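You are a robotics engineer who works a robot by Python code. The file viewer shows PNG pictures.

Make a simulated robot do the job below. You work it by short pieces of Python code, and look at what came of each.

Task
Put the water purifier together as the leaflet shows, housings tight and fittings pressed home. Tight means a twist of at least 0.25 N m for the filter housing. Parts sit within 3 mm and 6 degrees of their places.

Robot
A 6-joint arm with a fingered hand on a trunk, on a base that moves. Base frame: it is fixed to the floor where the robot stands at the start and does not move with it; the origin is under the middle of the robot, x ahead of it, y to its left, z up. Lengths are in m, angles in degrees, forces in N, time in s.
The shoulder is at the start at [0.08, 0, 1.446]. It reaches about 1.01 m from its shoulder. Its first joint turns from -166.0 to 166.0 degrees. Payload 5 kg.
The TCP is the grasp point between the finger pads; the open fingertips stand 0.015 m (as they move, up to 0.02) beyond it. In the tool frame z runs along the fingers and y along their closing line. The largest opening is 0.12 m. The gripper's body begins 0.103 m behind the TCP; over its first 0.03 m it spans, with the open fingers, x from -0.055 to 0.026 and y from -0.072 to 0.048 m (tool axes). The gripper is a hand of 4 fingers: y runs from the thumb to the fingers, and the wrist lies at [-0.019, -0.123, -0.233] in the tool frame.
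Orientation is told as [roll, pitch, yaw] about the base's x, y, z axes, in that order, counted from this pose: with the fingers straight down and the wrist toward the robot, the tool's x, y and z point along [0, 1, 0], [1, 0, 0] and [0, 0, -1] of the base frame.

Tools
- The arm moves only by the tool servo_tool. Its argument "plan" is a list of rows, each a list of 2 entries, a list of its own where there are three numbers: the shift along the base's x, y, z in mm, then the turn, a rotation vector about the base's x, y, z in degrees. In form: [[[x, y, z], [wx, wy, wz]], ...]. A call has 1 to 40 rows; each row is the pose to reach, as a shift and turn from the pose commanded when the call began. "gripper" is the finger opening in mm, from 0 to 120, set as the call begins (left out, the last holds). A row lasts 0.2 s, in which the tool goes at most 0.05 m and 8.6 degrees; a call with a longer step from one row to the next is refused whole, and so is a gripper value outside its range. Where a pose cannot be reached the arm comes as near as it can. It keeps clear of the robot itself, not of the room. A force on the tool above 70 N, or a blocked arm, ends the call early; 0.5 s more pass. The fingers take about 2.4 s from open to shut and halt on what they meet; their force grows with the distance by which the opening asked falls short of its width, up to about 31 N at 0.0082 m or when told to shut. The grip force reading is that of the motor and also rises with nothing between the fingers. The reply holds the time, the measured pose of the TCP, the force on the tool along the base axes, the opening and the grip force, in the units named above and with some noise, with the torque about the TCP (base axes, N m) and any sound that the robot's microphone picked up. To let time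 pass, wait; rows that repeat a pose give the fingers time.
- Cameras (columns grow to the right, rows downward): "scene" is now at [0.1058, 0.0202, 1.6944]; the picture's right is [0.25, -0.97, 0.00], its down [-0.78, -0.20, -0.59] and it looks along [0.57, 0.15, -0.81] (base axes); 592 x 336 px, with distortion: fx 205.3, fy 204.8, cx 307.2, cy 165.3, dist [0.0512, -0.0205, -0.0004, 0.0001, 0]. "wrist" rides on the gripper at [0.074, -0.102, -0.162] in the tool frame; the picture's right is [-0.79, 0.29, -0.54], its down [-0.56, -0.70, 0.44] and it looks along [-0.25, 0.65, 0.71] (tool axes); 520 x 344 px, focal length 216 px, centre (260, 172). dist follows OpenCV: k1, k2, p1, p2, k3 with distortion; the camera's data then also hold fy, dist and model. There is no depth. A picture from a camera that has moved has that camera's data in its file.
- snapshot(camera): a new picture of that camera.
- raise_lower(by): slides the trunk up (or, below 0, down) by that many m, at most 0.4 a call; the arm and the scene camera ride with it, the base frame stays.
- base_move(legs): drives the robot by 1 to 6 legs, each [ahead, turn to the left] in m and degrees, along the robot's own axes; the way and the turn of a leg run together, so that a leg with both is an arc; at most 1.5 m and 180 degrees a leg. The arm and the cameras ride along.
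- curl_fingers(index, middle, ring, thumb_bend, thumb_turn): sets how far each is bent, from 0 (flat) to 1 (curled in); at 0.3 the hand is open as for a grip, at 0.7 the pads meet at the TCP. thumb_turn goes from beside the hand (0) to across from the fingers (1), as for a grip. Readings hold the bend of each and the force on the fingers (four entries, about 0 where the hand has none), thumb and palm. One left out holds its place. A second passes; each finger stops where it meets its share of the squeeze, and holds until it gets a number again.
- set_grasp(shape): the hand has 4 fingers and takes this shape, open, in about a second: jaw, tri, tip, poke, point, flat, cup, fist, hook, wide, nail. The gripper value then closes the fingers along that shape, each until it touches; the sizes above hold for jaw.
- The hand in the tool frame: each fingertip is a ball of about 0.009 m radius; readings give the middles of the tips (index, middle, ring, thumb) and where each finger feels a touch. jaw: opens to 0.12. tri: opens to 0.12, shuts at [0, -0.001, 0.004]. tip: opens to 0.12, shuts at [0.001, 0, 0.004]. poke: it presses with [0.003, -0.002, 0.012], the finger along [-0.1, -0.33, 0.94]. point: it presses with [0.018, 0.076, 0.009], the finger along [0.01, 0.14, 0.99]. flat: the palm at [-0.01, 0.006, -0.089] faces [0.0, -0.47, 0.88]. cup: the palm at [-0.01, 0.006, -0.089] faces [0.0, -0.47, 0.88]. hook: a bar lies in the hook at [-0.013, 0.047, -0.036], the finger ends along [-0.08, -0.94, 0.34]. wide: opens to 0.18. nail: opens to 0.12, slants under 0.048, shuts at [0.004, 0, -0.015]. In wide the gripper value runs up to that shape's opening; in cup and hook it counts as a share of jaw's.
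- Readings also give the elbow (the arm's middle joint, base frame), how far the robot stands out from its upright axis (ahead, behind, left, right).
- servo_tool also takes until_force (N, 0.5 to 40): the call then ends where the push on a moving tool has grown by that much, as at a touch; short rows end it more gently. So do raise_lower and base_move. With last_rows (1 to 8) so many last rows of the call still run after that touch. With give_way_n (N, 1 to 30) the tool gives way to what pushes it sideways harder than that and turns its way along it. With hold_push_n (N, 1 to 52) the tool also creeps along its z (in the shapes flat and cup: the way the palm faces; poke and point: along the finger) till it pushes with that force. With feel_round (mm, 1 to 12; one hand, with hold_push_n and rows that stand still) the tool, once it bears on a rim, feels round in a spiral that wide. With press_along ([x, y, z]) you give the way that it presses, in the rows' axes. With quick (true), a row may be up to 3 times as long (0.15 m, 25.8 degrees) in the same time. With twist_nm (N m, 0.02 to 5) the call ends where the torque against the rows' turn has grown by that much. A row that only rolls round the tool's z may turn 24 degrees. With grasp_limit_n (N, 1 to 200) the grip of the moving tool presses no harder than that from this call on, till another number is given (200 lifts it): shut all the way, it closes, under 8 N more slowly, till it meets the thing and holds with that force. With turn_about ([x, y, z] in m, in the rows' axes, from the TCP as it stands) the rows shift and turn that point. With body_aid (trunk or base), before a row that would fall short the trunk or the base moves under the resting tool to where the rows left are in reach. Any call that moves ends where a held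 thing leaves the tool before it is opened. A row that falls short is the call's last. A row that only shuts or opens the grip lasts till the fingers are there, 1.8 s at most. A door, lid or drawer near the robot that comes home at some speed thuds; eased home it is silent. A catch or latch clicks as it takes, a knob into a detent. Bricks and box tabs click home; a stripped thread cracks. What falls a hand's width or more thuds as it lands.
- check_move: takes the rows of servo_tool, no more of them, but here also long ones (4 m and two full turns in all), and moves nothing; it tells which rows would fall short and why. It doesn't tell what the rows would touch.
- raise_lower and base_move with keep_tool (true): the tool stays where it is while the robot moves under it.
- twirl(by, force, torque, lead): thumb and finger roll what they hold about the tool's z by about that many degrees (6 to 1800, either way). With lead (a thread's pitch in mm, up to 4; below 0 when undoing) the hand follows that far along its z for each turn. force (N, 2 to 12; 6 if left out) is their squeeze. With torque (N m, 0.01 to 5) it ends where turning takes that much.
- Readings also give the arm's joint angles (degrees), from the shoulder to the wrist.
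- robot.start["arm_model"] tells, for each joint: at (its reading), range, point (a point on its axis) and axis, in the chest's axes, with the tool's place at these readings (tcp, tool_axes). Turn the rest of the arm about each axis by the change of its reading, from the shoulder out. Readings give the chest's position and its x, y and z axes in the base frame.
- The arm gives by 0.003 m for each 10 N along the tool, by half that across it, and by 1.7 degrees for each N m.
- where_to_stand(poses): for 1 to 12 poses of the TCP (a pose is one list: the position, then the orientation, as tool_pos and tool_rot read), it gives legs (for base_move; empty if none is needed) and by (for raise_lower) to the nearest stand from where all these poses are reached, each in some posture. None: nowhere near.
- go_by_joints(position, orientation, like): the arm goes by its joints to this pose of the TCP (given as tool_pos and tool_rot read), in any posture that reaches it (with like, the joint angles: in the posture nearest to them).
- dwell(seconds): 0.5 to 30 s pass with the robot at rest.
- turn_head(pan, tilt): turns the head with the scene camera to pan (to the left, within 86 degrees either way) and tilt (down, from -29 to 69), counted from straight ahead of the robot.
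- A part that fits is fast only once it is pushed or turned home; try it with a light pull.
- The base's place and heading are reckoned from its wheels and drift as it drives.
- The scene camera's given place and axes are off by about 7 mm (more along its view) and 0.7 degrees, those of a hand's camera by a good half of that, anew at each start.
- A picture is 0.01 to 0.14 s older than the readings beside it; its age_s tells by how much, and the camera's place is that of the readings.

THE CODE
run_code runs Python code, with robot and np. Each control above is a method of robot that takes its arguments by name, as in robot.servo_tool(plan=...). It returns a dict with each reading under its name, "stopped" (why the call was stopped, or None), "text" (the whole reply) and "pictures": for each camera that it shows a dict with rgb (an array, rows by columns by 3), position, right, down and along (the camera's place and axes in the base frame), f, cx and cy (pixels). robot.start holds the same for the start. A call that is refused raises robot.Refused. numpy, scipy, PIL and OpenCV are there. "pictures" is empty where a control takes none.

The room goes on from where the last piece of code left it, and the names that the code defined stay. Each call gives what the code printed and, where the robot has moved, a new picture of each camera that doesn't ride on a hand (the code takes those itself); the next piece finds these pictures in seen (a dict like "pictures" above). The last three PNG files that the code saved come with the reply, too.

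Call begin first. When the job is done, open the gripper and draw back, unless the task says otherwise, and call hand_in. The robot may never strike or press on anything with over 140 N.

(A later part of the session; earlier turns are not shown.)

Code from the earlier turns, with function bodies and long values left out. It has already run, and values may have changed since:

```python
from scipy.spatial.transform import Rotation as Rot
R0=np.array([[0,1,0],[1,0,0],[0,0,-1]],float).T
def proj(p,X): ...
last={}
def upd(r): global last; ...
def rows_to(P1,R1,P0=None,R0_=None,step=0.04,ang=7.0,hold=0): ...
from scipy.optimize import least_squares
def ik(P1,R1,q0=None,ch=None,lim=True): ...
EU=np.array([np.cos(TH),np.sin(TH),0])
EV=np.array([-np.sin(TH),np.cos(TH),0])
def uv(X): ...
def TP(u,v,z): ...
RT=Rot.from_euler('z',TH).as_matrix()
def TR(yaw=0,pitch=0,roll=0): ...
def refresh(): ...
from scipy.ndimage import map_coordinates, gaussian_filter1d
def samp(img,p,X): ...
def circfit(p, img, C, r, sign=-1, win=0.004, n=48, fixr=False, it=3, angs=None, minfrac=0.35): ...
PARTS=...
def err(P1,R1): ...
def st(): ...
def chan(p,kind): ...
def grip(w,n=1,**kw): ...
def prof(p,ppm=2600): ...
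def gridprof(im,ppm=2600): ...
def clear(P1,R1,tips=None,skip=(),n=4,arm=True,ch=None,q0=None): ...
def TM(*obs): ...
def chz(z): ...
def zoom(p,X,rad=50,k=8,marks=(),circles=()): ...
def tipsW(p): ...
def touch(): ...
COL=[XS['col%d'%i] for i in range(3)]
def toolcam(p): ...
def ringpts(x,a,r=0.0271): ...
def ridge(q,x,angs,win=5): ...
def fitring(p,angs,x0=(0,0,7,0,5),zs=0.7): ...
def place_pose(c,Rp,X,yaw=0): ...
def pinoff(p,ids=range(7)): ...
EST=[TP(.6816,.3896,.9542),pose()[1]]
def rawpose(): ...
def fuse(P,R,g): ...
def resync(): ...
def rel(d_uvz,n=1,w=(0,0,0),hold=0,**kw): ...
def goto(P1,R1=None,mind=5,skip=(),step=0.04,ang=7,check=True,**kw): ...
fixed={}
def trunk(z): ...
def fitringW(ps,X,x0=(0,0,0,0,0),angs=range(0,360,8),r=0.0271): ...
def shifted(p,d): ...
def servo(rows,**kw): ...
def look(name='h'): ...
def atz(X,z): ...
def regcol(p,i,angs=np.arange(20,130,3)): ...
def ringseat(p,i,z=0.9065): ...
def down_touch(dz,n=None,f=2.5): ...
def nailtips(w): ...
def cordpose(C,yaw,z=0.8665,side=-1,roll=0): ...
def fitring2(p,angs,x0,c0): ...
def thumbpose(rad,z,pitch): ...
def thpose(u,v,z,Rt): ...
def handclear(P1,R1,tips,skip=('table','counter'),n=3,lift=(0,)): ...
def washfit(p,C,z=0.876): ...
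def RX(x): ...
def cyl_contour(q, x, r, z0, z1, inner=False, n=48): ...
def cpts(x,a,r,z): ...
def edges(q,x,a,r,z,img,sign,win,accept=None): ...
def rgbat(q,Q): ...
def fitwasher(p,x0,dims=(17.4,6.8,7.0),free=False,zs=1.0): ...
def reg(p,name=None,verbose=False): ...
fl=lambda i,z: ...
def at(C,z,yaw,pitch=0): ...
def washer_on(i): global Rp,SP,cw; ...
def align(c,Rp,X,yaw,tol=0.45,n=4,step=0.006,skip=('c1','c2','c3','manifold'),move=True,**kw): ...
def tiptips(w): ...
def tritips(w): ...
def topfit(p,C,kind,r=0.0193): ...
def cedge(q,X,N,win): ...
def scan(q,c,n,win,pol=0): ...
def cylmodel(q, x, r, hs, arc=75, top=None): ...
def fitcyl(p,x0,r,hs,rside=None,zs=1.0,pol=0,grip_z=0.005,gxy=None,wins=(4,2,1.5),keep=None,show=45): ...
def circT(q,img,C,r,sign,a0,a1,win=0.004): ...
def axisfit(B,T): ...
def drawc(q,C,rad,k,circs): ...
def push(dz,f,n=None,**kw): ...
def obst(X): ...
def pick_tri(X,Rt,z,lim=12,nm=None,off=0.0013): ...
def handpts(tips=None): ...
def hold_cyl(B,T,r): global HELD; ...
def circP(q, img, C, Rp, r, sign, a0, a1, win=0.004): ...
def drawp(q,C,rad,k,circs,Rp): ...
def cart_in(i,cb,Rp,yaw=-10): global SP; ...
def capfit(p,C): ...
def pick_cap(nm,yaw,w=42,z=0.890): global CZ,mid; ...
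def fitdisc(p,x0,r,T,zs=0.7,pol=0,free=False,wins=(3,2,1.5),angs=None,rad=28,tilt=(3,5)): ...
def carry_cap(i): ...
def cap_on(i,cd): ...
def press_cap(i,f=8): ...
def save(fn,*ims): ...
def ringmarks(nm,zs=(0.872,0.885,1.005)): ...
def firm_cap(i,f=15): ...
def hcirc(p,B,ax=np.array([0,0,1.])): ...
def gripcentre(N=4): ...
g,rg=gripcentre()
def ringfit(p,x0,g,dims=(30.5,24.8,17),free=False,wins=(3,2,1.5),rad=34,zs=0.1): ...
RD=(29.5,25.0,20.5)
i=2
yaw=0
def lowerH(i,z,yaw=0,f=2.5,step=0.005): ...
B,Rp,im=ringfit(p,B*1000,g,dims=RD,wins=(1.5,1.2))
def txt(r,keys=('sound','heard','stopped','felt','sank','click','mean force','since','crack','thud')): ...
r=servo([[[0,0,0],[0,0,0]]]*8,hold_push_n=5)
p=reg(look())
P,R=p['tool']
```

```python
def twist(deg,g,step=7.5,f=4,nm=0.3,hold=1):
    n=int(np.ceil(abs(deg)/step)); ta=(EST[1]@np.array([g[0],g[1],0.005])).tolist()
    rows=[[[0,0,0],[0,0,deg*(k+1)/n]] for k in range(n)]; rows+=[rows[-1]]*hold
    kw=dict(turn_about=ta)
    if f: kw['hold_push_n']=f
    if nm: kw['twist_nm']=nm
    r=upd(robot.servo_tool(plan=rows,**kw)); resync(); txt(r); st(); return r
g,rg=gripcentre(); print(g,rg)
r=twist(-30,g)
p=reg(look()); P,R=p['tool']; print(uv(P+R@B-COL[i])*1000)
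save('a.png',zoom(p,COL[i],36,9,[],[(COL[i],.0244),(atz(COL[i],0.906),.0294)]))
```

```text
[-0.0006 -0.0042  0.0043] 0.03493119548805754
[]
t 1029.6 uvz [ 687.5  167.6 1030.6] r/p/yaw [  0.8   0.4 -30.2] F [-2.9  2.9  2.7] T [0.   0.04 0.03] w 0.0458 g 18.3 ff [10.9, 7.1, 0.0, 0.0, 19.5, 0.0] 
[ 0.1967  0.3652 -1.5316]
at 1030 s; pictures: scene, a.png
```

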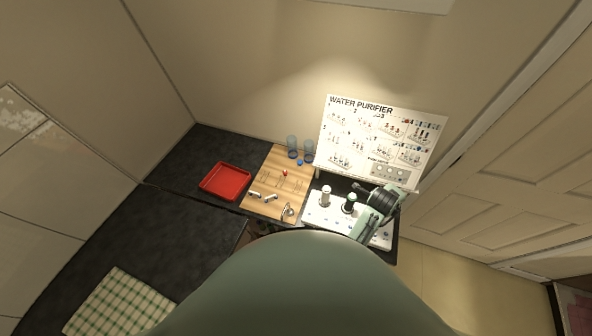

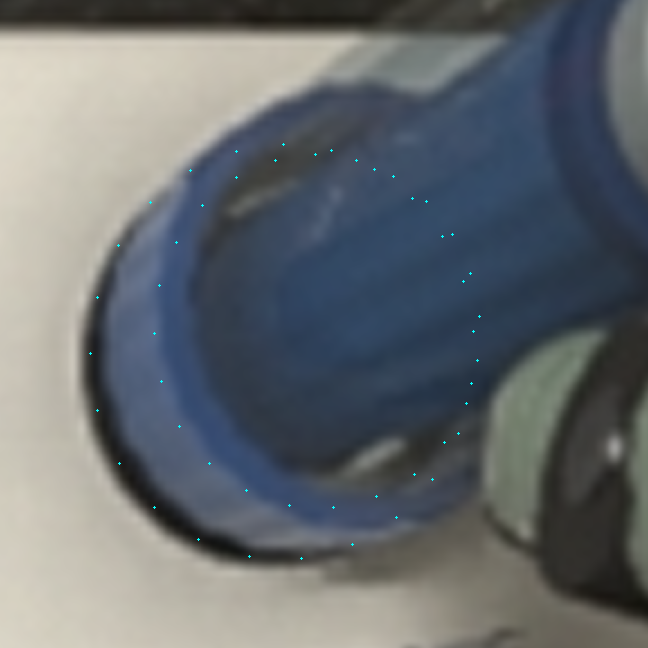

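```python
rel((-0.6,0.6,0),1); 
r=twist(-42,g)
p=reg(look()); P,R=p['tool']; print(uv(P+R@B-COL[i])*1000)
a=zoom(p,COL[i]+[0,0,.04],70,5,[],[(COL[i],.0244),(atz(COL[i],0.906),.0294)])
r=servo([[[0,0,0],[0,0,0]]]*2,hold_push_n=1); refresh(); st()
grip(62); refresh(); st(); print(last['fingertips'],touch()); p=reg(look())
save('a.png',a,zoom(p,COL[i]+[0,0,.04],70,5,[],[(COL[i],.0244),(atz(COL[i],0.906),.0294),(atz(COL[i],1.06),.027)]))
```

```text
[]
t 1032.0 uvz [ 686.3  167.2 1030.3] r/p/yaw [  0.9   0.4 -72. ] F [-2.   1.9  1.6] T [0.04 0.05 0.07] w 0.0462 g 18.2 ff [10.4, 7.4, 0.0, 0.0, 18.9, 0.0] 
[ 0.894   0.7676 -1.5373]
t 1033.1 uvz [ 685.7  167.2 1030.5] r/p/yaw [  0.7   0.4 -72.2] F [-2.1  1.   0.3] T [0.03 0.01 0.04] w 0.0458 g 17.6 ff [10.4, 6.1, 0.0, 0.0, 18.0, 0.0] 
t 1035.1 uvz [ 686.2  167.  1030.2] r/p/yaw [  0.8   0.4 -72.2] F [-0.1  0.4 -0. ] T [ 0.01 -0.01  0.06] w 0.0623 g 0.1 ff [0.0, 0.1, 0.1, 0.0, 0.4, 0.0] 
[[0.0113, 0.0396, 0.0049], [-0.0109, 0.0396, 0.0058], [-0.0333, -0.0082, -0.0657], [0.0, -0.0421, 0.0039]] []
at 1035 s; pictures: scene, a.png
```

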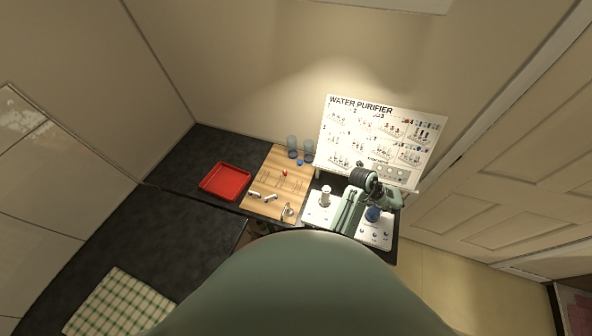

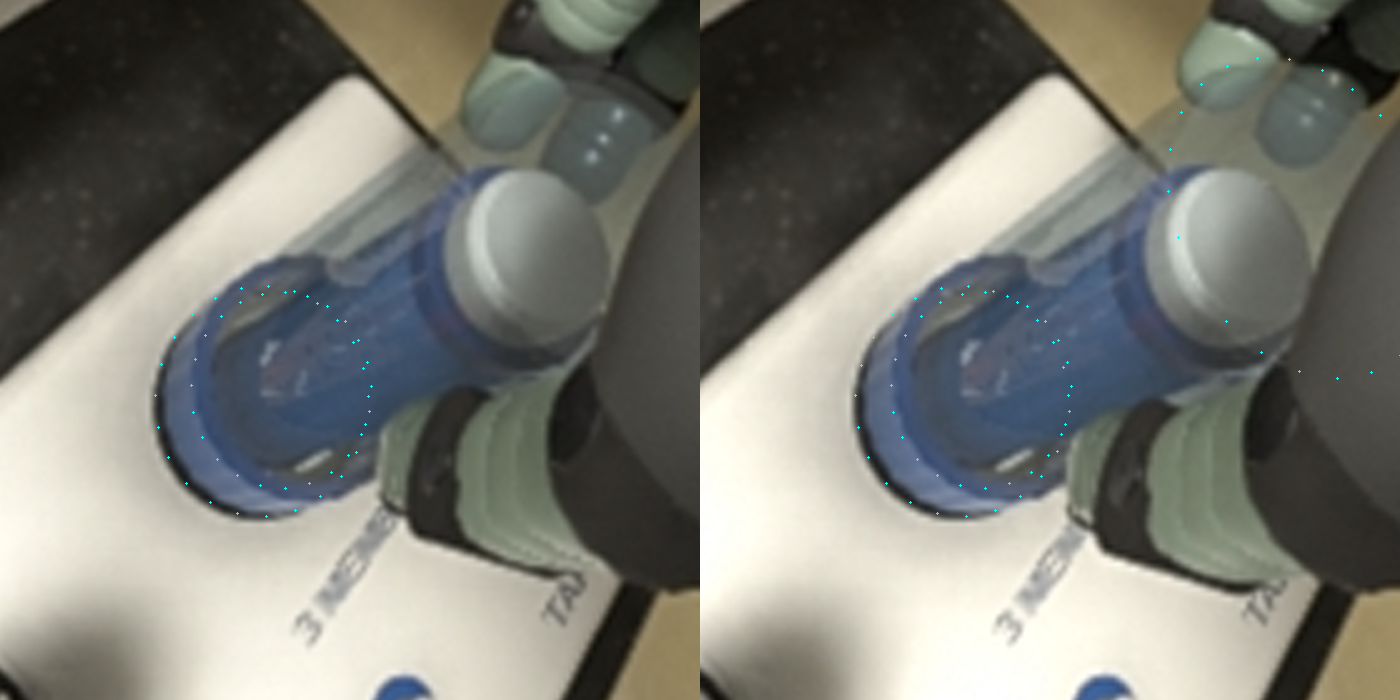

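```python
HELD=[]
def stroke(i,z,y0=8,deg=-80,lim=22,nm=0.25,f=3,step=7.5,w=68):
    if last['width']<0.06: 
        servo([[[0,0,0],[0,0,0]]]*2,hold_push_n=1)
    grip(w); resync()
    Rt=TR(y0); Pt=atz(AXC,z)-Rt@[0,-0.001,0]
    goto(Pt,Rt,step=0.01,ang=8,skip=['k%d'%(i+1),'c%d'%(i+1)],mind=4)
    d=uv(Pt-EST[0])*1000
    if np.hypot(d[0],d[1])>1.2: rel((d[0],d[1],0),1,hold=1)
    grip(0,1,grasp_limit_n=lim); resync(); g,rg=gripcentre(3); z0=np.mean([ (refresh(),rawpose()[0][2])[1] for _ in range(3)])
    print('grip',(g*1000).round(1),round(rg*1000,1),'axis',(uv(EST[0]+EST[1]@g)*1000).round(1),'F',(np.array(last['ft_force'])@RT).round(1))
    r=twist(deg,g,step=step,f=f,nm=nm); z1=np.mean([ (refresh(),rawpose()[0][2])[1] for _ in range(3)])
    print('  dz',round((z1-z0)*1000,1),'tips z',np.array(last['fingertips'])[[0,1,3],2])
    return r
AXC=TP(0.6845,0.1695,0)
r=stroke(2,1.028)
```

```text
grip [-0.4 -0.9  4.8] 34.9 axis [ 683.9  169.4 1021.4] F [ 2.4 -1.2  1. ]
[]
t 1048.4 uvz [ 683.7  168.8 1026.9] r/p/yaw [  0.1  -0.1 -71.4] F [ 0.5 -1.4  3.9] T [-0.02  0.01  0.05] w 0.0464 g 22.0 ff [10.8, 11.3, 0.0, 0.0, 21.6, 0.0] 
  dz 0.6 tips z [0.0048 0.0053 0.0044]
at 1050 s; pictures: scene
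```

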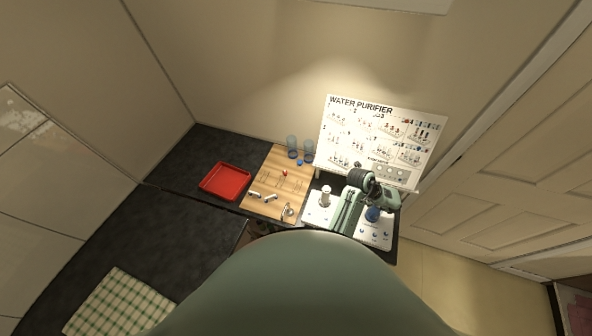

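```python
def ringz(p,i,z0,show=False):
    # height of the ring's underside, from the near arcs of its top face (inner edge) in a registered picture
    cam=uv(p['position']-COL[i]); a0=np.degrees(np.arctan2(cam[1],cam[0]))
    a=np.radians(np.arange(a0-60,a0+60,3)); D=np.cos(a)[:,None]*EU+np.sin(a)[:,None]*EV
    z=z0
    for win in (3,2):
        f3=lambda z,D=D,r=0.025:proj(p,atz(COL[i],z+0.0205)+r*D)
        c=f3(z); n=f3(z,r=0.0255)-c; n/=np.linalg.norm(n,axis=1)[:,None]
        s_=np.arange(-win,win+.01,.1); XY=c[:,None,:]+s_[None,:,None]*n[:,None,:]
        G=gaussian_filter1d(map_coordinates(chan(p,'blue')+0.3*chan(p,'white'),[XY[...,1],XY[...,0]],order=3,mode='nearest'),4,axis=1,order=1,mode='nearest')
        Q=c+s_[G.argmax(1)][:,None]*n
        o=least_squares(lambda x:((f3(x[0]/1000)-Q)*n).sum(1)/0.3,[z*1000],loss='cauchy'); z=o.x[0]/1000
    return round(z*1000,1),round(np.median(np.abs(o.fun))*.3,2)
def hview(p,i,z): return zoom(p,COL[i],36,8,[],[(atz(COL[i],z+.0205),.025),(atz(COL[i],z),.0295)])
p=reg(look()); zz=ringz(p,2,0.917); print(zz); ims=[hview(p,2,zz[0]/1000)]
AXC=TP(0.6848,0.169,0)
for k in range(2):
    r=stroke(2,1.026)
    p=reg(look()); zz=ringz(p,2,zz[0]/1000); print(zz); ims.append(hview(p,2,zz[0]/1000))
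    if r['stopped']: break
save('a.png',*ims)
```

```text
(np.float64(913.9), np.float64(0.2))
grip [-0.2 -1.   3.7] 34.5 axis [ 684.8  169.  1021.9] F [-0.5 -0.2 -0.3]
[]
t 1063.8 uvz [ 684.5  167.8 1024.5] r/p/yaw [ -0.1  -0.2 -71.7] F [-1.4  1.9  3.6] T [0.05 0.01 0.03] w 0.0468 g 22.0 ff [11.0, 9.4, 0.1, 0.0, 23.0, 0.0] 
  dz -1.1 tips z [0.0038 0.0056 0.0034]
(np.float64(913.1), np.float64(0.2))
grip [ 0.7 -3.   4.9] 34.6 axis [ 684.2  169.2 1021. ] F [0.9 0.7 0.8]
[]
t 1079.2 uvz [ 684.   167.1 1026.2] r/p/yaw [  0.3   0.2 -72.3] F [ 0.3 -0.8  2.9] T [-0.02 -0.05  0.05] w 0.0456 g 21.6 ff [12.0, 10.5, 0.0, 0.0, 22.1, 0.0] 
  dz 0.3 tips z [0.0048 0.0052 0.0046]
(np.float64(912.2), np.float64(0.21))
at 1081 s; pictures: scene, a.png
```

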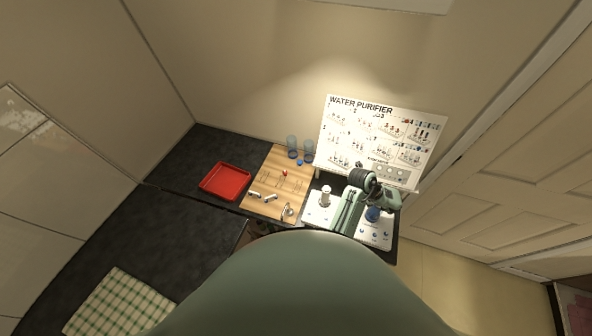

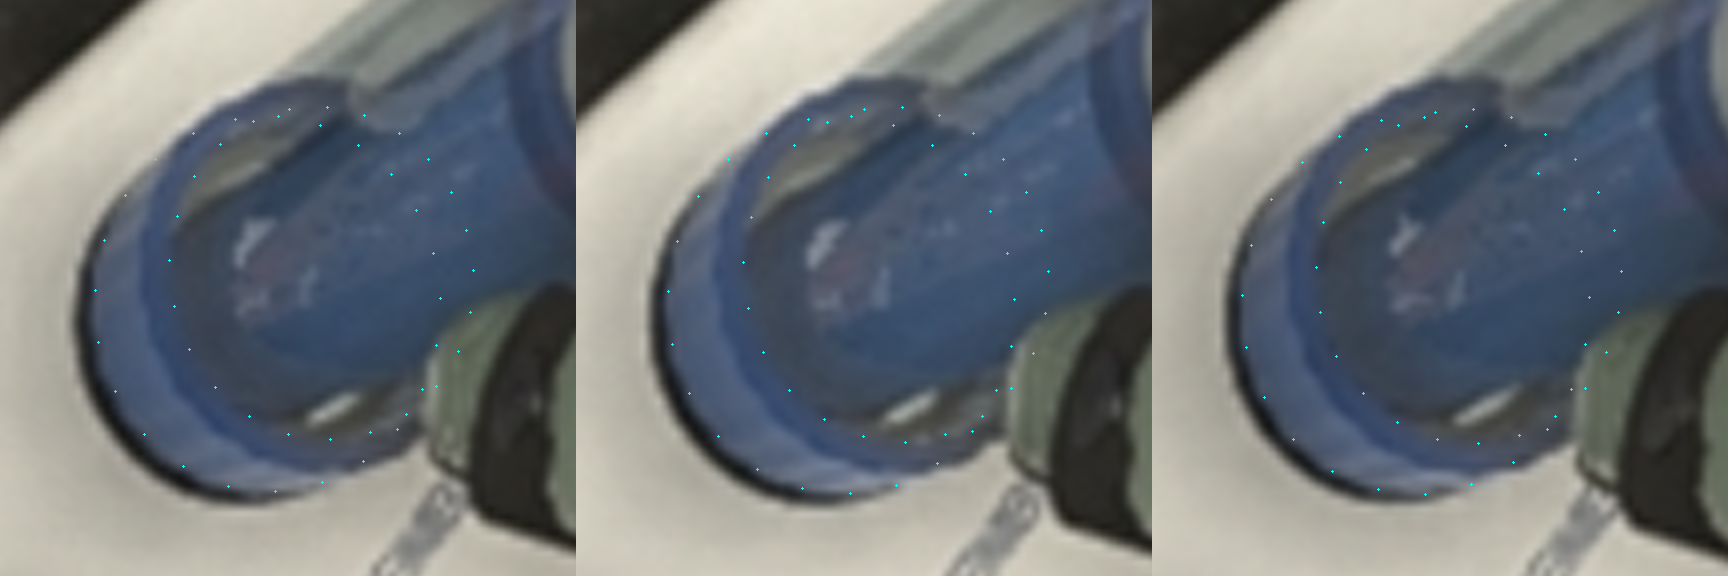

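```python
AXC=TP(0.6845,0.1692,0); ims=[]
for k in range(5):
    r=stroke(2,1.025,step=6,nm=0.22)
    p=reg(look()); zz=ringz(p,2,zz[0]/1000); print(zz); ims.append(hview(p,2,zz[0]/1000))
    if r['stopped']: break
save('a.png',*ims[-2:])
```

```text
grip [ 0.9 -1.3  3.7] 34.6 axis [ 684.3  170.3 1021.3] F [-0.7  0.7 -0.5]
[]
t 1095.2 uvz [ 684.4  168.9 1024. ] r/p/yaw [ -0.3  -0.2 -71.8] F [0.  0.6 2.7] T [0.01 0.02 0.02] w 0.0473 g 22.5 ff [11.1, 10.1, 0.1, 0.0, 21.4, 0.0] 
  dz -1.0 tips z [0.004  0.0047 0.0029]
(np.float64(912.3), np.float64(0.2))
grip [ 0.  -1.3  4. ] 35.2 axis [ 684.7  170.6 1020.2] F [-0.6  0.4  0. ]
[]
t 1112.0 uvz [ 685.2  170.5 1023.4] r/p/yaw [  0.4  -0.1 -72.3] F [3.1 1.5 2.6] T [-0.03 -0.05  0.03] w 0.0471 g 21.8 ff [12.0, 10.5, 0.0, 0.0, 22.3, 0.0] 
  dz -0.8 tips z [0.0053 0.005  0.0032]
(np.float64(911.3), np.float64(0.23))
grip [ 1.8 -1.7  3.9] 34.8 axis [ 683.3  169.7 1018.2] F [-1.6 -1.4 -0.2]
[]
t 1128.3 uvz [ 681.9  167.5 1020.9] r/p/yaw [ -0.    0.1 -72.1] F [-1.5  2.1  2.8] T [-0.03 -0.    0.05] w 0.047 g 21.7 ff [11.3, 9.5, 0.0, 0.0, 22.1, 0.0] 
  dz -1.1 tips z [0.0046 0.0044 0.0036]
(np.float64(910.9), np.float64(0.19))
grip [ 0.  -0.8  4.1] 34.6 axis [ 685.2  169.8 1021.4] F [ 0.5  0.6 -0.1]
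[]
t 1144.9 uvz [ 684.7  169.9 1023.1] r/p/yaw [  0.   -0.4 -71.9] F [0.6 3.5 2.3] T [0.09 0.01 0.06] w 0.0468 g 21.8 ff [9.9, 9.0, 0.0, 0.0, 21.8, 0.0] 
  dz -2.4 tips z [0.0045 0.0039 0.0029]
(np.float64(910.2), np.float64(0.21))
grip [ 1.1 -1.2  3.6] 35.1 axis [ 684.7  169.7 1022.2] F [-0.  -0.2  0.6]
[]
t 1162.2 uvz [ 683.1  168.2 1025.8] r/p/yaw [  0.1  -0.1 -72.1] F [0.2 1.1 3.1] T [-0.05 -0.08  0.03] w 0.0463 g 21.9 ff [11.6, 9.8, 0.0, 0.0, 20.9, 0.1] 
  dz 0.0 tips z [0.0051 0.0051 0.003 ]
(np.float64(909.1), np.float64(0.11))
at 1164 s; pictures: scene, a.png
```

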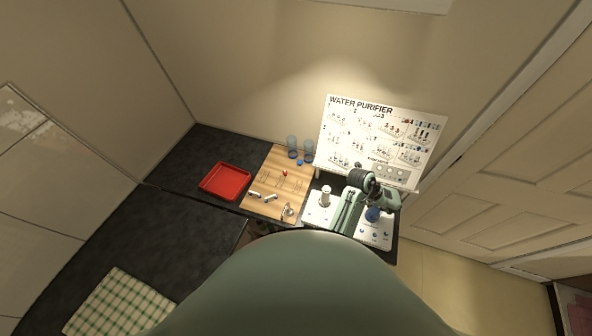

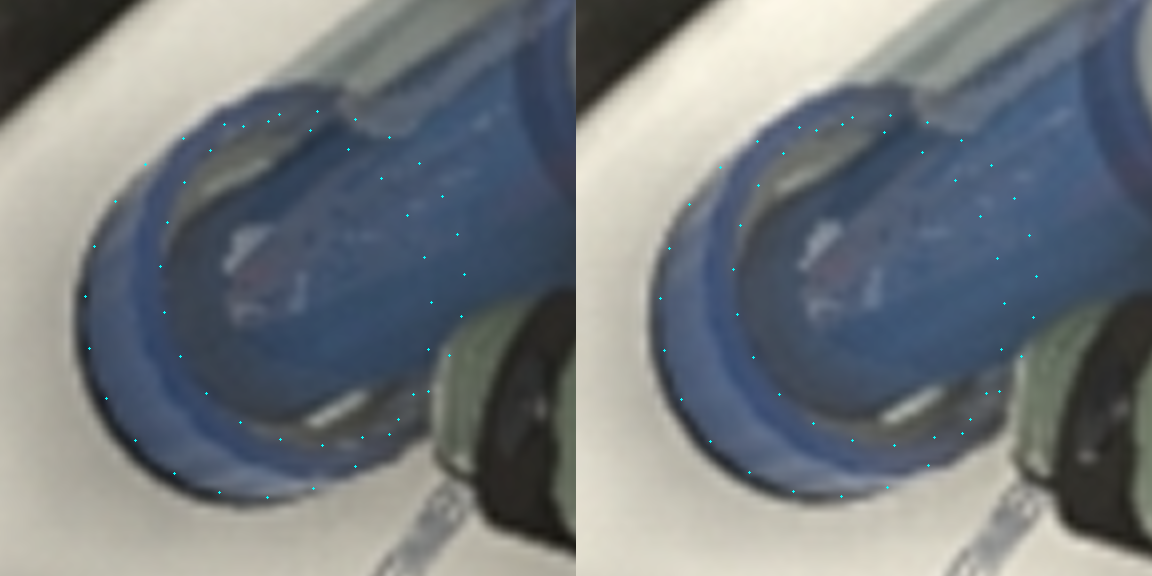

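```python
ims=[]
for k in range(5):
    r=stroke(2,1.023,step=5,nm=0.22)
    p=reg(look()); zz=ringz(p,2,zz[0]/1000); print(zz); ims.append(hview(p,2,zz[0]/1000))
    if r['stopped'] or last['torque'][2]>0.15: break
save('a.png',*ims[-2:])
```

```text
grip [-0.3 -1.5  4.4] 34.8 axis [ 684.5  168.7 1018.2] F [ 1.3 -0.4 -0.7]
[]
t 1178.2 uvz [ 684.9  168.1 1020.9] r/p/yaw [  0.1   0.  -72.1] F [-0.  -0.3  3.1] T [0.   0.   0.06] w 0.0463 g 22.0 ff [11.6, 11.5, 0.0, 0.0, 22.6, 0.1] 
  dz -1.7 tips z [0.0045 0.0044 0.0037]
(np.float64(908.8), np.float64(0.21))
grip [ 0.7 -0.2  4.2] 34.7 axis [ 684.7  169.4 1018.9] F [0.3 0.1 0. ]
[]
t 1194.8 uvz [ 682.8  168.9 1022.1] r/p/yaw [ -0.1  -0.2 -71.9] F [0.7 0.8 2.7] T [ 0.03 -0.02  0.06] w 0.0468 g 21.7 ff [11.2, 9.8, 0.1, 0.0, 21.7, 0.1] 
  dz -1.0 tips z [0.0052 0.0041 0.0027]
(np.float64(907.4), np.float64(0.22))
grip [ 0.9 -1.5  4. ] 35.0 axis [ 685.   170.2 1018.5] F [-0.3 -0.9  0. ]
[]
t 1211.9 uvz [ 682.8  167.9 1021. ] r/p/yaw [  0.2   0.  -71.7] F [1.1 0.4 3. ] T [-0.02 -0.01  0.01] w 0.0462 g 21.9 ff [11.3, 9.7, 0.1, 0.0, 20.8, 0.0] 
  dz -1.5 tips z [0.0049 0.0045 0.0031]
(np.float64(907.6), np.float64(0.3))
grip [-0.7 -3.   3.9] 35.0 axis [ 684.9  168.9 1019.4] F [ 0.4 -0.  -0.2]
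[]
t 1229.3 uvz [ 684.5  168.5 1023.7] r/p/yaw [ -0.1  -0.1 -72.2] F [-1.1  3.3  2.5] T [-0.01  0.01  0.04] w 0.0447 g 22.2 ff [10.7, 9.8, 0.0, 0.0, 23.4, 0.0] 
  dz 0.3 tips z [0.0052 0.0047 0.003 ]
(np.float64(906.9), np.float64(0.3))
grip [ 0.6 -0.9  4. ] 35.1 axis [ 684.5  169.9 1019.3] F [-1.   0.6  0.2]
['stopped in row 10: the torque grew by the amount asked; the commanded pose is now the measured one']
t 1245.6 uvz [ 685.   170.3 1021. ] r/p/yaw [  0.2   0.  -37. ] F [ 0.2 -0.2  1.6] T [ 0.02 -0.04  0.27] w 0.0472 g 22.3 ff [12.1, 10.2, 0.1, 0.1, 20.4, 0.0] 
  dz -2.4 tips z [0.0045 0.0038 0.003 ]
(np.float64(908.0), np.float64(0.32))
at 1247 s; pictures: scene, a.png
```

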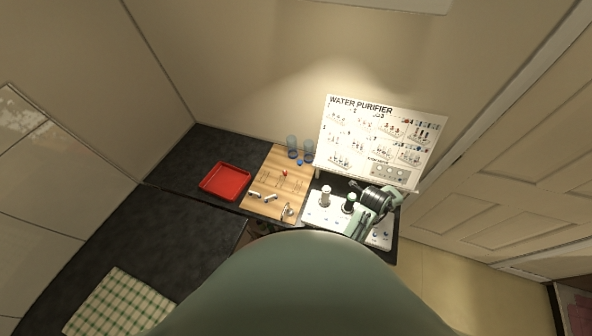

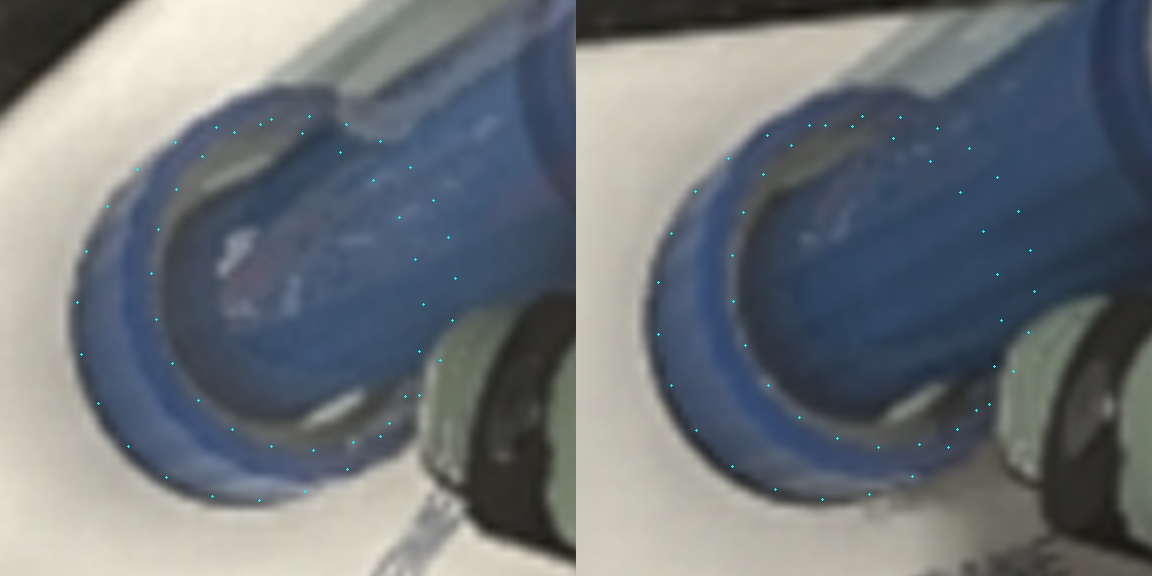

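```python
def tq(N=5):
    T=[]
    for k in range(N):
        refresh(); T.append(np.r_[np.array(last['torque'])@RT,np.array(last['ft_force'])@RT])
    return np.mean(T,0)
def snug(target=0.40,step=2,maxn=12):
    g,rg=gripcentre(3)
    for k in range(maxn):
        T=tq(); ax=uv(EST[1]@g); tz=T[2]-(ax[0]*T[4]-ax[1]*T[3])
        yaw=Rot.from_matrix(RT.T@rawpose()[1]@R0.T).as_euler('xyz',degrees=True)[2]
        print(' yaw',round(yaw,1),'Tz',round(tz,3),'F',T[3:].round(1))
        if tz>=target or yaw<-78: break
        ta=(EST[1]@np.array([g[0],g[1],0.005])).tolist()
        r=upd(robot.servo_tool(plan=[[[0,0,0],[0,0,-step]]]*2,turn_about=ta)); resync()
        if 'sound' in r['text'] or r['stopped']: txt(r)
    return tz
snug()
```

```text
yaw -36.6 Tz 0.331 F [-0.8 -1.7  0.5]
 yaw -38.4 Tz 0.349 F [ 0.2 -2.9 -0.1]
 yaw -40.5 Tz 0.406 F [-1.1 -1.1  0.6]
at 1258 s; pictures: scene
```

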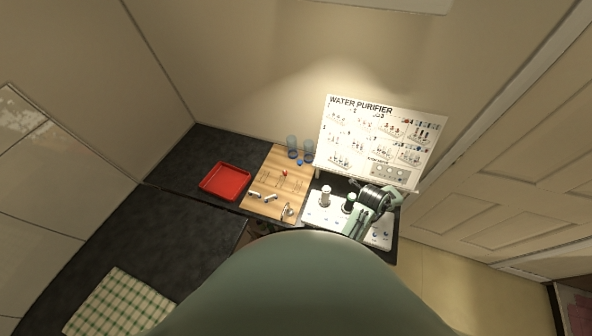

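```python
def offH(i):
    r=grip(68); txt(r); resync(); print('zero',tq().round(3)); 
    rel((0,0,70),5,hold=1); refresh()
    u,v=uv(COL[i])[:2]; PARTS['k%d'%(i+1)]=(u,v,0.030,1.055)
    goto(TP(0.665,v-0.02,1.11),TR(0),step=0.03)
    p=reg(look()); print(ringz(p,i,0.907)); return p
p=offH(2); save('a.png',zoom(p,COL[2]+[0,0,.06],70,6),p['rgb'])
```

```text
['mean force: [-0.15, -0.1, 0.4]']
zero [-0.006 -0.    -0.002 -0.326  0.211  0.   ]
(np.float64(907.6), np.float64(0.25))
at 1267 s; pictures: scene, a.png
```

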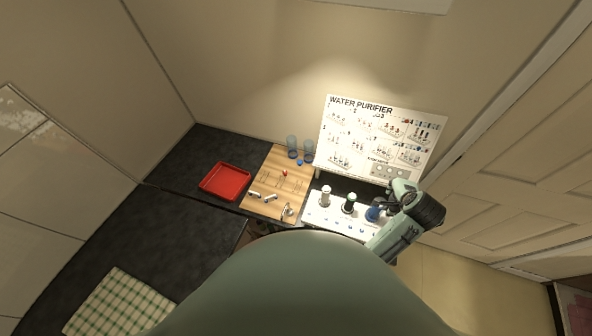

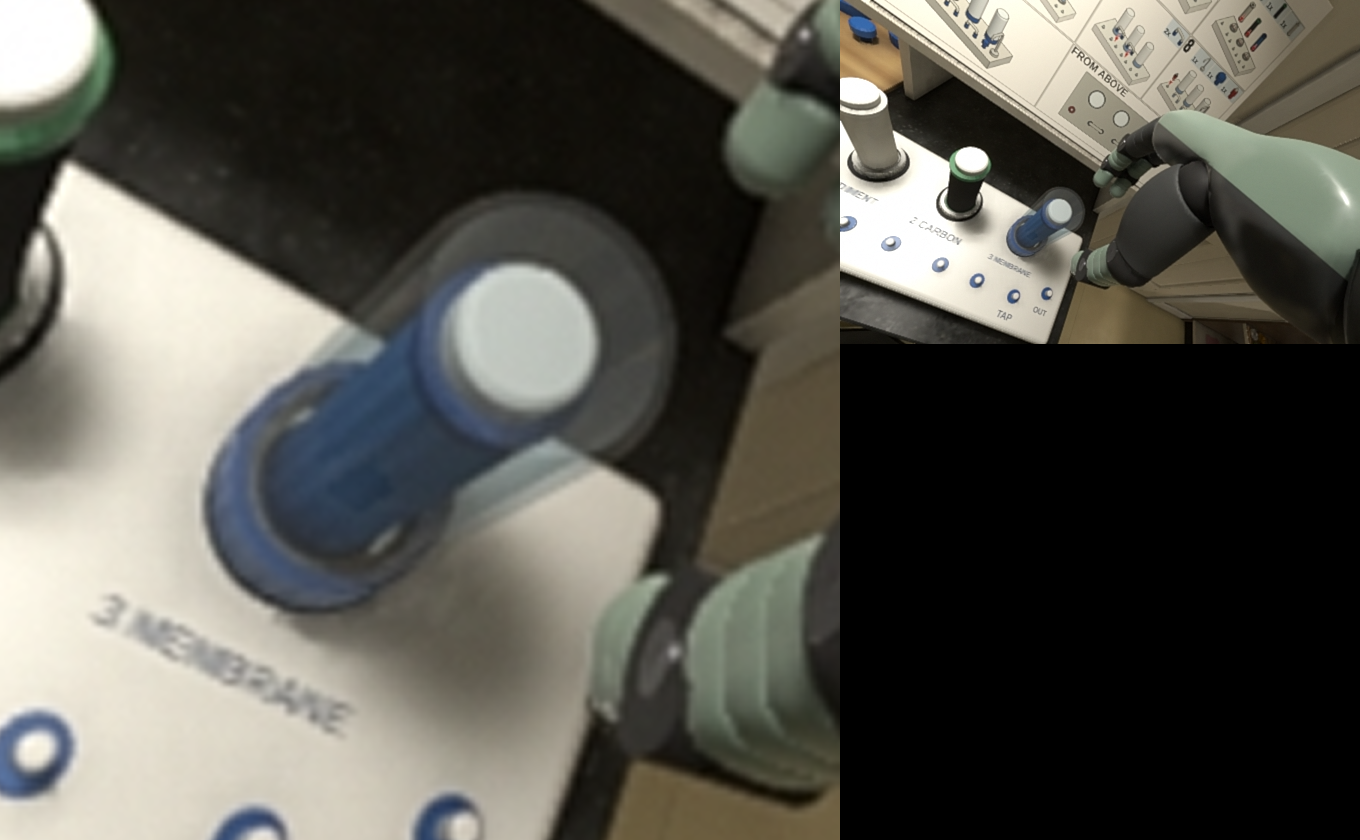

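```python
def RY(yaw,b): return TR(yaw)@Rot.from_euler('y',b,degrees=True).as_matrix()
print(uv(RY(-90,20)[:,2]))
PARTS['hA']=(0.913,0.650,0.0305,1.015); PARTS['hB']=(0.917,0.556,0.0305,1.015)
res=[]
for yaw in (-100,-90,-80,-70,-60,-50,-40,40,50,60,70,80,90):
    for b in (-40,-30,-20,-10,0,10,20,30,40):
        R=RY(yaw,b); P=TP(0.913,0.650,0.99)-R@[0,-0.001,0.0045]
        c=handclear(P,R,tritips(70),skip=['hA'],lift=(0,0.03,0.06))
        if c[0][0]>3: res.append((c[0][0],yaw,b,c))
for r_ in sorted(res,reverse=True)[:14]:
    R=RY(r_[1],r_[2]); P=TP(0.913,0.650,0.99)-R@[0,-0.001,0.0045]
    q,e=ik(P,R,lim=False,ch=chz(1.40))
    print(r_,q.round(),round(e,1))
```

```text
[ 0.342  -0.     -0.9397]
(15, 70, -40, [(15, 'hB', 'thumb'), (17, 'wall', 'f1'), (59, 'leaflet', 'wrist')]) [ -8.  31.   0.  85.   1. -64. -56.] 0.0
(13, 70, -30, [(13, 'wall', 'f2'), (15, 'hB', 'thumb'), (46, 'leaflet', 'wrist')]) [ -6.  35.   0.  81.   8. -71. -54.] 0.0
(11, 80, -40, [(11, 'hB', 'thumb'), (25, 'wall', 'f1'), (31, 'leaflet', 'wrist')]) [ -5.  31.   0.  85.  13. -65. -69.] 0.0
(11, 60, -40, [(11, 'wall', 'f1'), (21, 'hB', 'thumb'), (81, 'plug', 'thumb')]) [-12.  32.   0.  83. -10. -64. -43.] 0.0
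(9, 80, -30, [(9, 'hB', 'thumb'), (19, 'wall', 'f2'), (25, 'leaflet', 'wrist')]) [ -3.  36.   0.  80.  18. -73. -66.] 0.0
(9, -100, 40, [(9, 'hB', 'f0'), (32, 'wall', 'thumb'), (76, 'plug', 'f1')]) [-23.  66.   0.  12. -51. -92. 161.] 0.5
(8, -100, 30, [(8, 'hB', 'f0'), (32, 'wall', 'thumb'), (77, 'plug', 'f1')]) [-21.  68.   0.  12. -44. -93. 153.] 6.5
(7, 80, -20, [(7, 'hB', 'thumb'), (9, 'wall', 'f2'), (18, 'leaflet', 'wrist')]) [ -1.  42.   0.  72.  23. -78. -64.] 0.0
(7, 60, -30, [(7, 'wall', 'f2'), (21, 'hB', 'thumb'), (70, 'leaflet', 'wrist')]) [ -8.  35.   0.  81.  -1. -70. -42.] 0.0
(6, -90, 40, [(6, 'hB', 'f0'), (32, 'wall', 'f0'), (78, 'plug', 'f1')]) [-23.  49.   0.  46. -53. -95. 141.] 0.0
(5, 90, -40, [(5, 'hB', 'thumb'), (9, 'leaflet', 'wrist'), (32, 'wall', 'f1')]) [ -2.  32.   0.  83.  24. -68. -82.] 0.0
(5, 50, -40, [(5, 'wall', 'f1'), (28, 'hB', 'thumb'), (81, 'plug', 'thumb')]) [-14.  34.   0.  80. -21. -66. -30.] 0.0
(5, -90, 30, [(5, 'hB', 'f0'), (31, 'wall', 'f0'), (79, 'plug', 'f1')]) [-21.  56.   0.  38. -46. -97. 136.] 0.0
(5, -90, 20, [(5, 'hB', 'f0'), (18, 'wall', 'cam'), (80, 'plug', 'f1')]) [-19.  70.   0.  12. -40. -92. 137.] 1.4
at 1267 s; pictures: none, as the robot has not moved
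```

```python
print([ (j['range']) for j in robot.start['arm_model']['joints']] if isinstance(robot.start['arm_model'],dict) and 'joints' in robot.start['arm_model'] else robot.start['arm_model'])
def searchH(nm,skip,zs=(0.995,),yaws=(-100,-90,-80,-70,-60,-50,50,60,65,70,75,80,90),bs=(-60,-50,-40,-30,30,40,50,60),top=10,w=68):
    res=[]; u,v=PARTS[nm][:2]
    for z in zs:
      for yaw in yaws:
        for b in bs:
            if b*yaw>0: continue
            R=RY(yaw,b); P=TP(u,v,z)-R@[0,-0.001,0.0045]
            c=handclear(P,R,tritips(w),skip=skip,lift=(0,0.03,0.06))
            res.append((c[0][0],z,yaw,b,c))
    for r_ in sorted(res,reverse=True)[:top]:
        R=RY(r_[2],r_[3]); P=TP(u,v,r_[1])-R@[0,-0.001,0.0045]
        q,e=ik(P,R,lim=False,ch=chz(1.40))
        print(r_,q.round(),round(e,1),clear(P,R,tritips(w),skip=skip,n=1,ch=chz(1.40))[0],'own',handclear(P,R,tritips(w),skip=[k for k in list(obst(np.zeros((1,3))).keys()) if k!=nm])[0])
searchH('hA',['hA']); print(); searchH('hB',['hA','hB'],top=14)
```

```text
{'at': [-64.87, 43.95, 0.0, 88.02, -35.44, -110.14, 45.81], 'range': [[-164.0, 164.0], [-66.0, 124.0], [0.0, 0.0], [2.0, 147.0], [-164.0, 164.0], [-115.0, 115.0], [-172.0, 172.0]], 'point': [[0.0799, -0.0003, 0.1051], [0.0799, -0.0003, 0.0001], [0.1159, 0.0765, -0.0878], [0.2117, 0.2808, -0.2661], [0.2571, 0.3775, -0.2221], [0.33, 0.533, -0.0675], [0.3721, 0.533, -0.1234]], 'axis': [[0.0001, 0.0002, -1.0], [0.9054, -0.4246, 0.0], [0.0, 0.0, 0.0], [0.9054, -0.4246, 0.0], [0.3156, 0.6729, 0.669], [0.5729, -0.6972, 0.4309], [0.6014, 0.0004, -0.7989]], 'slides': [False, False, False, False, False, False, False], 'tcp': [0.4528, 0.5525, -0.3005], 'tool_axes': [[-0.0001, 1.0, 0.0005], [1.0, 0.0001, -0.0005], [-0.0005, 0.0005, -1.0]]}
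(17, 0.995, 65, -60, [(17, 'wall', 'f1'), (19, 'hB', 'thumb'), (87, 'plug', 'thumb')]) [-15.  24.   0.  86. -23. -48. -47.] 0.0 [(17, 'wall', 'f1')] own (2, 'hA', 'thumb')
(16, 0.995, 70, -40, [(16, 'hB', 'thumb'), (18, 'wall', 'f1'), (59, 'leaflet', 'wrist')]) [ -8.  31.   0.  86.   1. -64. -56.] 0.0 [(16, 'hB', 'thumb')] own (2, 'hA', 'thumb')
(16, 0.995, 70, -50, [(16, 'hB', 'thumb'), (19, 'wall', 'f1'), (77, 'leaflet', 'wrist')]) [-11.  27.   0.  88.  -6. -56. -57.] 0.0 [(16, 'hB', 'thumb')] own (2, 'hA', 'thumb')
(16, 0.995, 70, -60, [(16, 'hB', 'thumb'), (20, 'wall', 'f1'), (87, 'plug', 'thumb')]) [-13.  23.   0.  88. -15. -47. -56.] 0.0 [(16, 'hB', 'thumb')] own (2, 'hA', 'thumb')
(15, 0.995, 65, -50, [(15, 'wall', 'f1'), (19, 'hB', 'thumb'), (87, 'plug', 'thumb')]) [-13.  28.   0.  87. -13. -57. -49.] 0.0 [(15, 'wall', 'f1')] own (2, 'hA', 'thumb')
(14, 0.995, 75, -40, [(14, 'hB', 'thumb'), (21, 'wall', 'f1'), (45, 'leaflet', 'wrist')]) [ -7.  31.   0.  86.   7. -65. -62.] 0.0 [(14, 'hB', 'thumb')] own (2, 'hA', 'thumb')
(14, 0.995, 75, -50, [(14, 'hB', 'thumb'), (22, 'wall', 'f1'), (59, 'leaflet', 'wrist')]) [ -9.  26.   0.  89.   1. -56. -64.] 0.0 [(14, 'hB', 'thumb')] own (2, 'hA', 'thumb')
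(14, 0.995, 75, -60, [(14, 'hB', 'thumb'), (24, 'wall', 'f1'), (78, 'leaflet', 'wrist')]) [-11.  22.   0.  90.  -6. -46. -65.] 0.0 [(14, 'hB', 'thumb')] own (2, 'hA', 'thumb')
(14, 0.995, 65, -40, [(14, 'wall', 'f1'), (19, 'hB', 'thumb'), (74, 'leaflet', 'wrist')]) [-10.  31.   0.  85.  -4. -64. -49.] 0.0 [(14, 'wall', 'f1')] own (2, 'hA', 'thumb')
(14, 0.995, 60, -60, [(14, 'wall', 'f1'), (22, 'hB', 'thumb'), (86, 'plug', 'thumb')]) [-17.  26.   0.  84. -31. -50. -39.] 0.0 [(14, 'wall', 'f1')] own (2, 'hA', 'thumb')

(13, 0.995, 70, -60, [(13, 'leaflet', 'thumb'), (16, 'wall', 'f1'), (22, 'leg', 'thumb')]) [ -3.  18.   0.  97.  -2. -48. -68.] 0.0 [(16, 'wall', 'f1')] own (2, 'hB', 'thumb')
(13, 0.995, 65, -60, [(13, 'wall', 'f1'), (25, 'leg', 'thumb'), (29, 'leaflet', 'thumb')]) [ -6.  18.   0.  96. -11. -49. -60.] 0.0 [(13, 'wall', 'f1')] own (2, 'hB', 'thumb')
(11, 0.995, 65, -50, [(11, 'wall', 'f1'), (21, 'leaflet', 'wrist'), (24, 'leg', 'thumb')]) [ -3.  22.   0.  96.  -3. -59. -60.] 0.0 [(11, 'wall', 'f1')] own (2, 'hB', 'thumb')
(10, 0.995, 65, -40, [(10, 'leaflet', 'wrist'), (10, 'wall', 'f1'), (23, 'leg', 'thumb')]) [ -1.  27.   0.  93.   3. -68. -58.] 0.0 [(10, 'leaflet', 'wrist')] own (2, 'hB', 'thumb')
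(10, 0.995, 60, -60, [(10, 'wall', 'f1'), (27, 'leg', 'thumb'), (34, 'leaflet', 'thumb')]) [ -8.  19.   0.  94. -20. -50. -51.] 0.0 [(10, 'wall', 'f1')] own (2, 'hB', 'thumb')
(8, 0.995, 70, -50, [(8, 'leaflet', 'wrist'), (15, 'wall', 'f1'), (21, 'leg', 'thumb')]) [ -1.  22.   0.  96.   4. -59. -67.] 0.0 [(8, 'leaflet', 'wrist')] own (2, 'hB', 'thumb')
(8, 0.995, 60, -50, [(8, 'wall', 'f1'), (27, 'leg', 'thumb'), (30, 'leaflet', 'thumb')]) [ -5.  23.   0.  95. -10. -59. -52.] 0.0 [(8, 'wall', 'f1')] own (2, 'hB', 'thumb')
(7, 0.995, 60, -40, [(7, 'wall', 'f1'), (20, 'leaflet', 'wrist'), (26, 'leg', 'thumb')]) [ -3.  27.   0.  93.  -2. -68. -52.] 0.0 [(7, 'wall', 'f1')] own (2, 'hB', 'thumb')
(6, 0.995, -100, 60, [(6, 'leaflet', 'f0'), (16, 'leg', 'f0'), (29, 'wall', 'thumb')]) [-20.  38.   0.  57. -67. -92. 156.] 0.0 [(9, 'leaflet', 'f0')] own (2, 'hB', 'thumb')
(5, 0.995, -100, 50, [(5, 'leaflet', 'f0'), (16, 'leg', 'f1'), (28, 'wall', 'thumb')]) [-18.  41.   0.  58. -60. -97. 147.] 0.0 [(6, 'leaflet', 'f0')] own (2, 'hB', 'thumb')
(4, 0.995, 75, -60, [(4, 'leaflet', 'wrist'), (19, 'leg', 'thumb'), (20, 'wall', 'f1')]) [ -1.  17.   0.  97.   7. -49. -77.] 0.0 [(4, 'leaflet', 'wrist')] own (2, 'hB', 'thumb')
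(4, 0.995, 50, -60, [(4, 'wall', 'f1'), (31, 'leg', 'thumb'), (40, 'leaflet', 'thumb')]) [-12.  22.   0.  90. -35. -54. -36.] 0.0 [(4, 'wall', 'f1')] own (2, 'hB', 'thumb')
(4, 0.995, -100, 40, [(4, 'leaflet', 'f0'), (13, 'leg', 'f0'), (28, 'wall', 'thumb')]) [ -17.   45.    0.   56.  -53. -101.  139.] 0.0 [(4, 'leaflet', 'f0')] own (2, 'hB', 'thumb')
(3, 0.995, 60, -30, [(3, 'wall', 'f2'), (6, 'leaflet', 'wrist'), (25, 'leg', 'thumb')]) [  0.  31.   0.  90.   5. -75. -50.] 0.0 [(3, 'wall', 'f2')] own (2, 'hB', 'thumb')
at 1267 s; pictures: none, as the robot has not moved
```

```python
goto(TP(0.67,0.40,1.12),TR(0),step=0.04)
goto(TP(0.72,0.62,1.11),TR(15),step=0.04); trunk(1.44)
RA=RY(68,-50); PA=TP(0.913,0.650,0.995)-RA@[0,-0.001,0.0045]
goto(PA-RA[:,2]*0.11,RA,step=0.03); trunk(1.40)
grip(70); p=look('ha1'); st()
def hmarks(u,v): return [(TP(u,v,0.871),.0295),(TP(u,v,0.8915),.0295),(TP(u,v,0.8915),.025),(TP(u,v,1.014),.0275)]
save('a.png',zoom(p,TP(0.913,0.62,0.94),110,5,tipsW(p),hmarks(.913,.65)+hmarks(.917,.556)),p['rgb'])
```

```text
t 1280.2 uvz [ 831.9  684.5 1068.3] r/p/yaw [-50.    0.1  68. ] F [ 0.1 -0.1 -0.1] T [ 0.03 -0.03  0.03] w 0.0692 g 0.1 ff [0.0, 0.0, 0.0, 0.0, 0.0, 0.0]
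at 1280 s; pictures: scene, a.png
```

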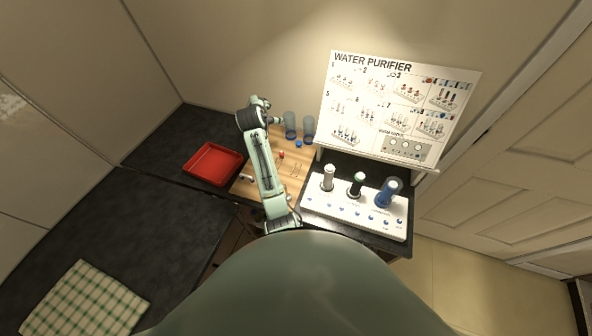

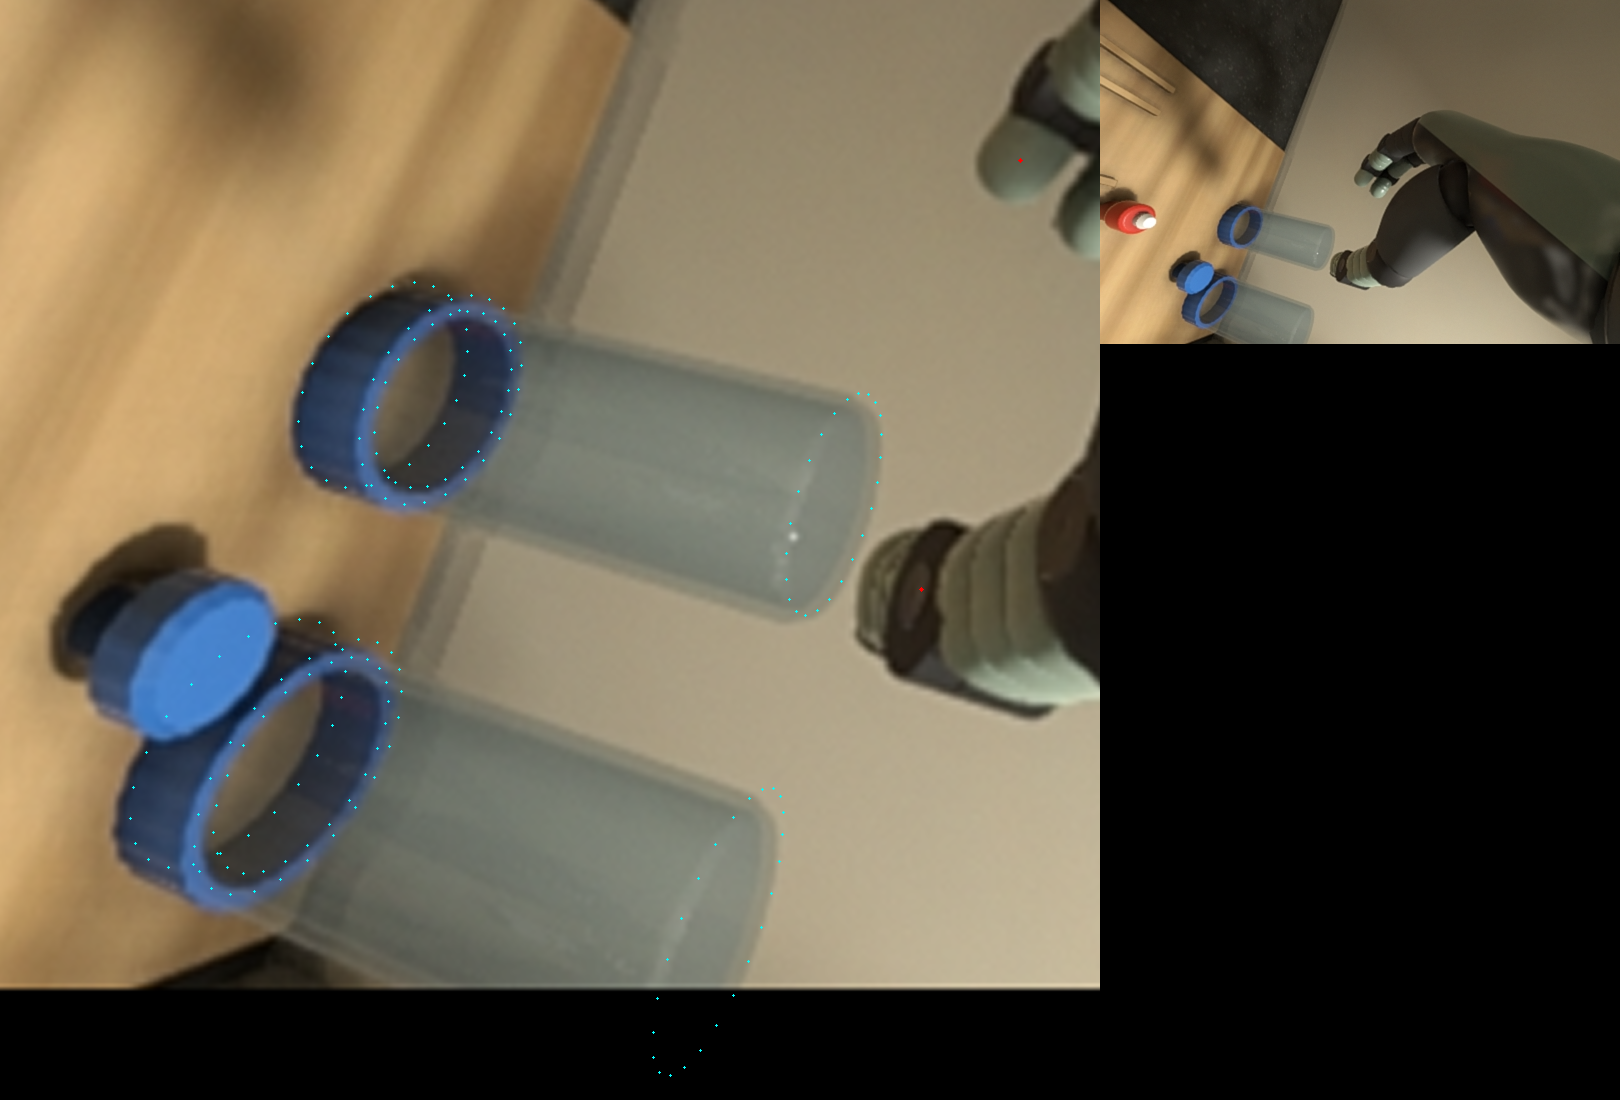

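```python
def hcentre(p,u,v):
    img=chan(p,'blue'); out=[]
    o=circfit(p,img,TP(u,v,0.8915),0.0272,0,win=0.003) if False else None
    # ring's top face is the bluest band: find its middle line
    C=TP(u,v,0.8915); a=np.linspace(0,2*np.pi,48,endpoint=False); D=np.cos(a)[:,None]*EU+np.sin(a)[:,None]*EV
    for win in (0.005,0.0035,0.003):
        rs=np.arange(0.0272-win,0.0272+win,0.0001); v_=samp(chan(p,'white')+img,p,C+D[:,None,:]*rs[None,:,None]); good=~np.isnan(v_).any(1)
        v_=gaussian_filter1d(np.nan_to_num(v_),10,axis=1,mode='nearest'); j=v_.argmax(1); good&=(j>1)&(j<len(rs)-2)
        pts=(C+D*rs[j][:,None])[good][:,:2]
        o=least_squares(lambda x:(np.linalg.norm(pts-x[:2]/1000,axis=1)-x[2]/1000)*1000,np.r_[C[:2]*1000,27.2],loss='cauchy',f_scale=0.3); C[:2]=o.x[:2]/1000
    print('h',(uv(C)*1000).round(1),o.x[2].round(1),good.sum(),np.median(np.abs(o.fun)).round(2)); return uv(C)[:2]
ua,va=hcentre(p,.913,.65); ub,vb=hcentre(p,.917,.556)
for nm in ('hc1','cp0'):
    try: hcentre(fixed[nm],.913,.65); hcentre(fixed[nm],.917,.556)
    except Exception as e: print(e)
PA=TP(ua,va,0.995)-RA@[0,-0.001,0.0045]
goto(PA-RA[:,2]*0.055,RA,step=0.02,skip=['hA']); p=look('ha2'); st(); ua,va=hcentre(p,ua,va); ub,vb=hcentre(p,ub,vb)
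save('a.png',zoom(p,TP(0.913,0.62,0.95),120,4,tipsW(p),hmarks(ua,va)+hmarks(ub,vb)))
```

```text
h [912.5 648.1 891.5] 27.3 48 0.15
h [915.1 553.1 891.5] 27.3 48 0.13
h [911.9 648.8 891.5] 27.1 41 0.34
h [915.  553.7 891.5] 27.5 48 0.28
h [912.2 650.2 891.5] 27.4 48 0.34
h [914.9 554.6 891.5] 27.9 39 0.29
t 1281.8 uvz [ 873.1  666.3 1032.8] r/p/yaw [-50.    0.1  68. ] F [0.4 0.1 0.3] T [-0.01 -0.01 -0.04] w 0.0693 g 0.2 ff [0.0, 0.0, 0.0, 0.0, 0.1, 0.0] 
h [912.  648.3 891.5] 27.4 48 0.2
h [914.6 553.2 891.5] 27.3 48 0.12
at 1282 s; pictures: scene, a.png
```

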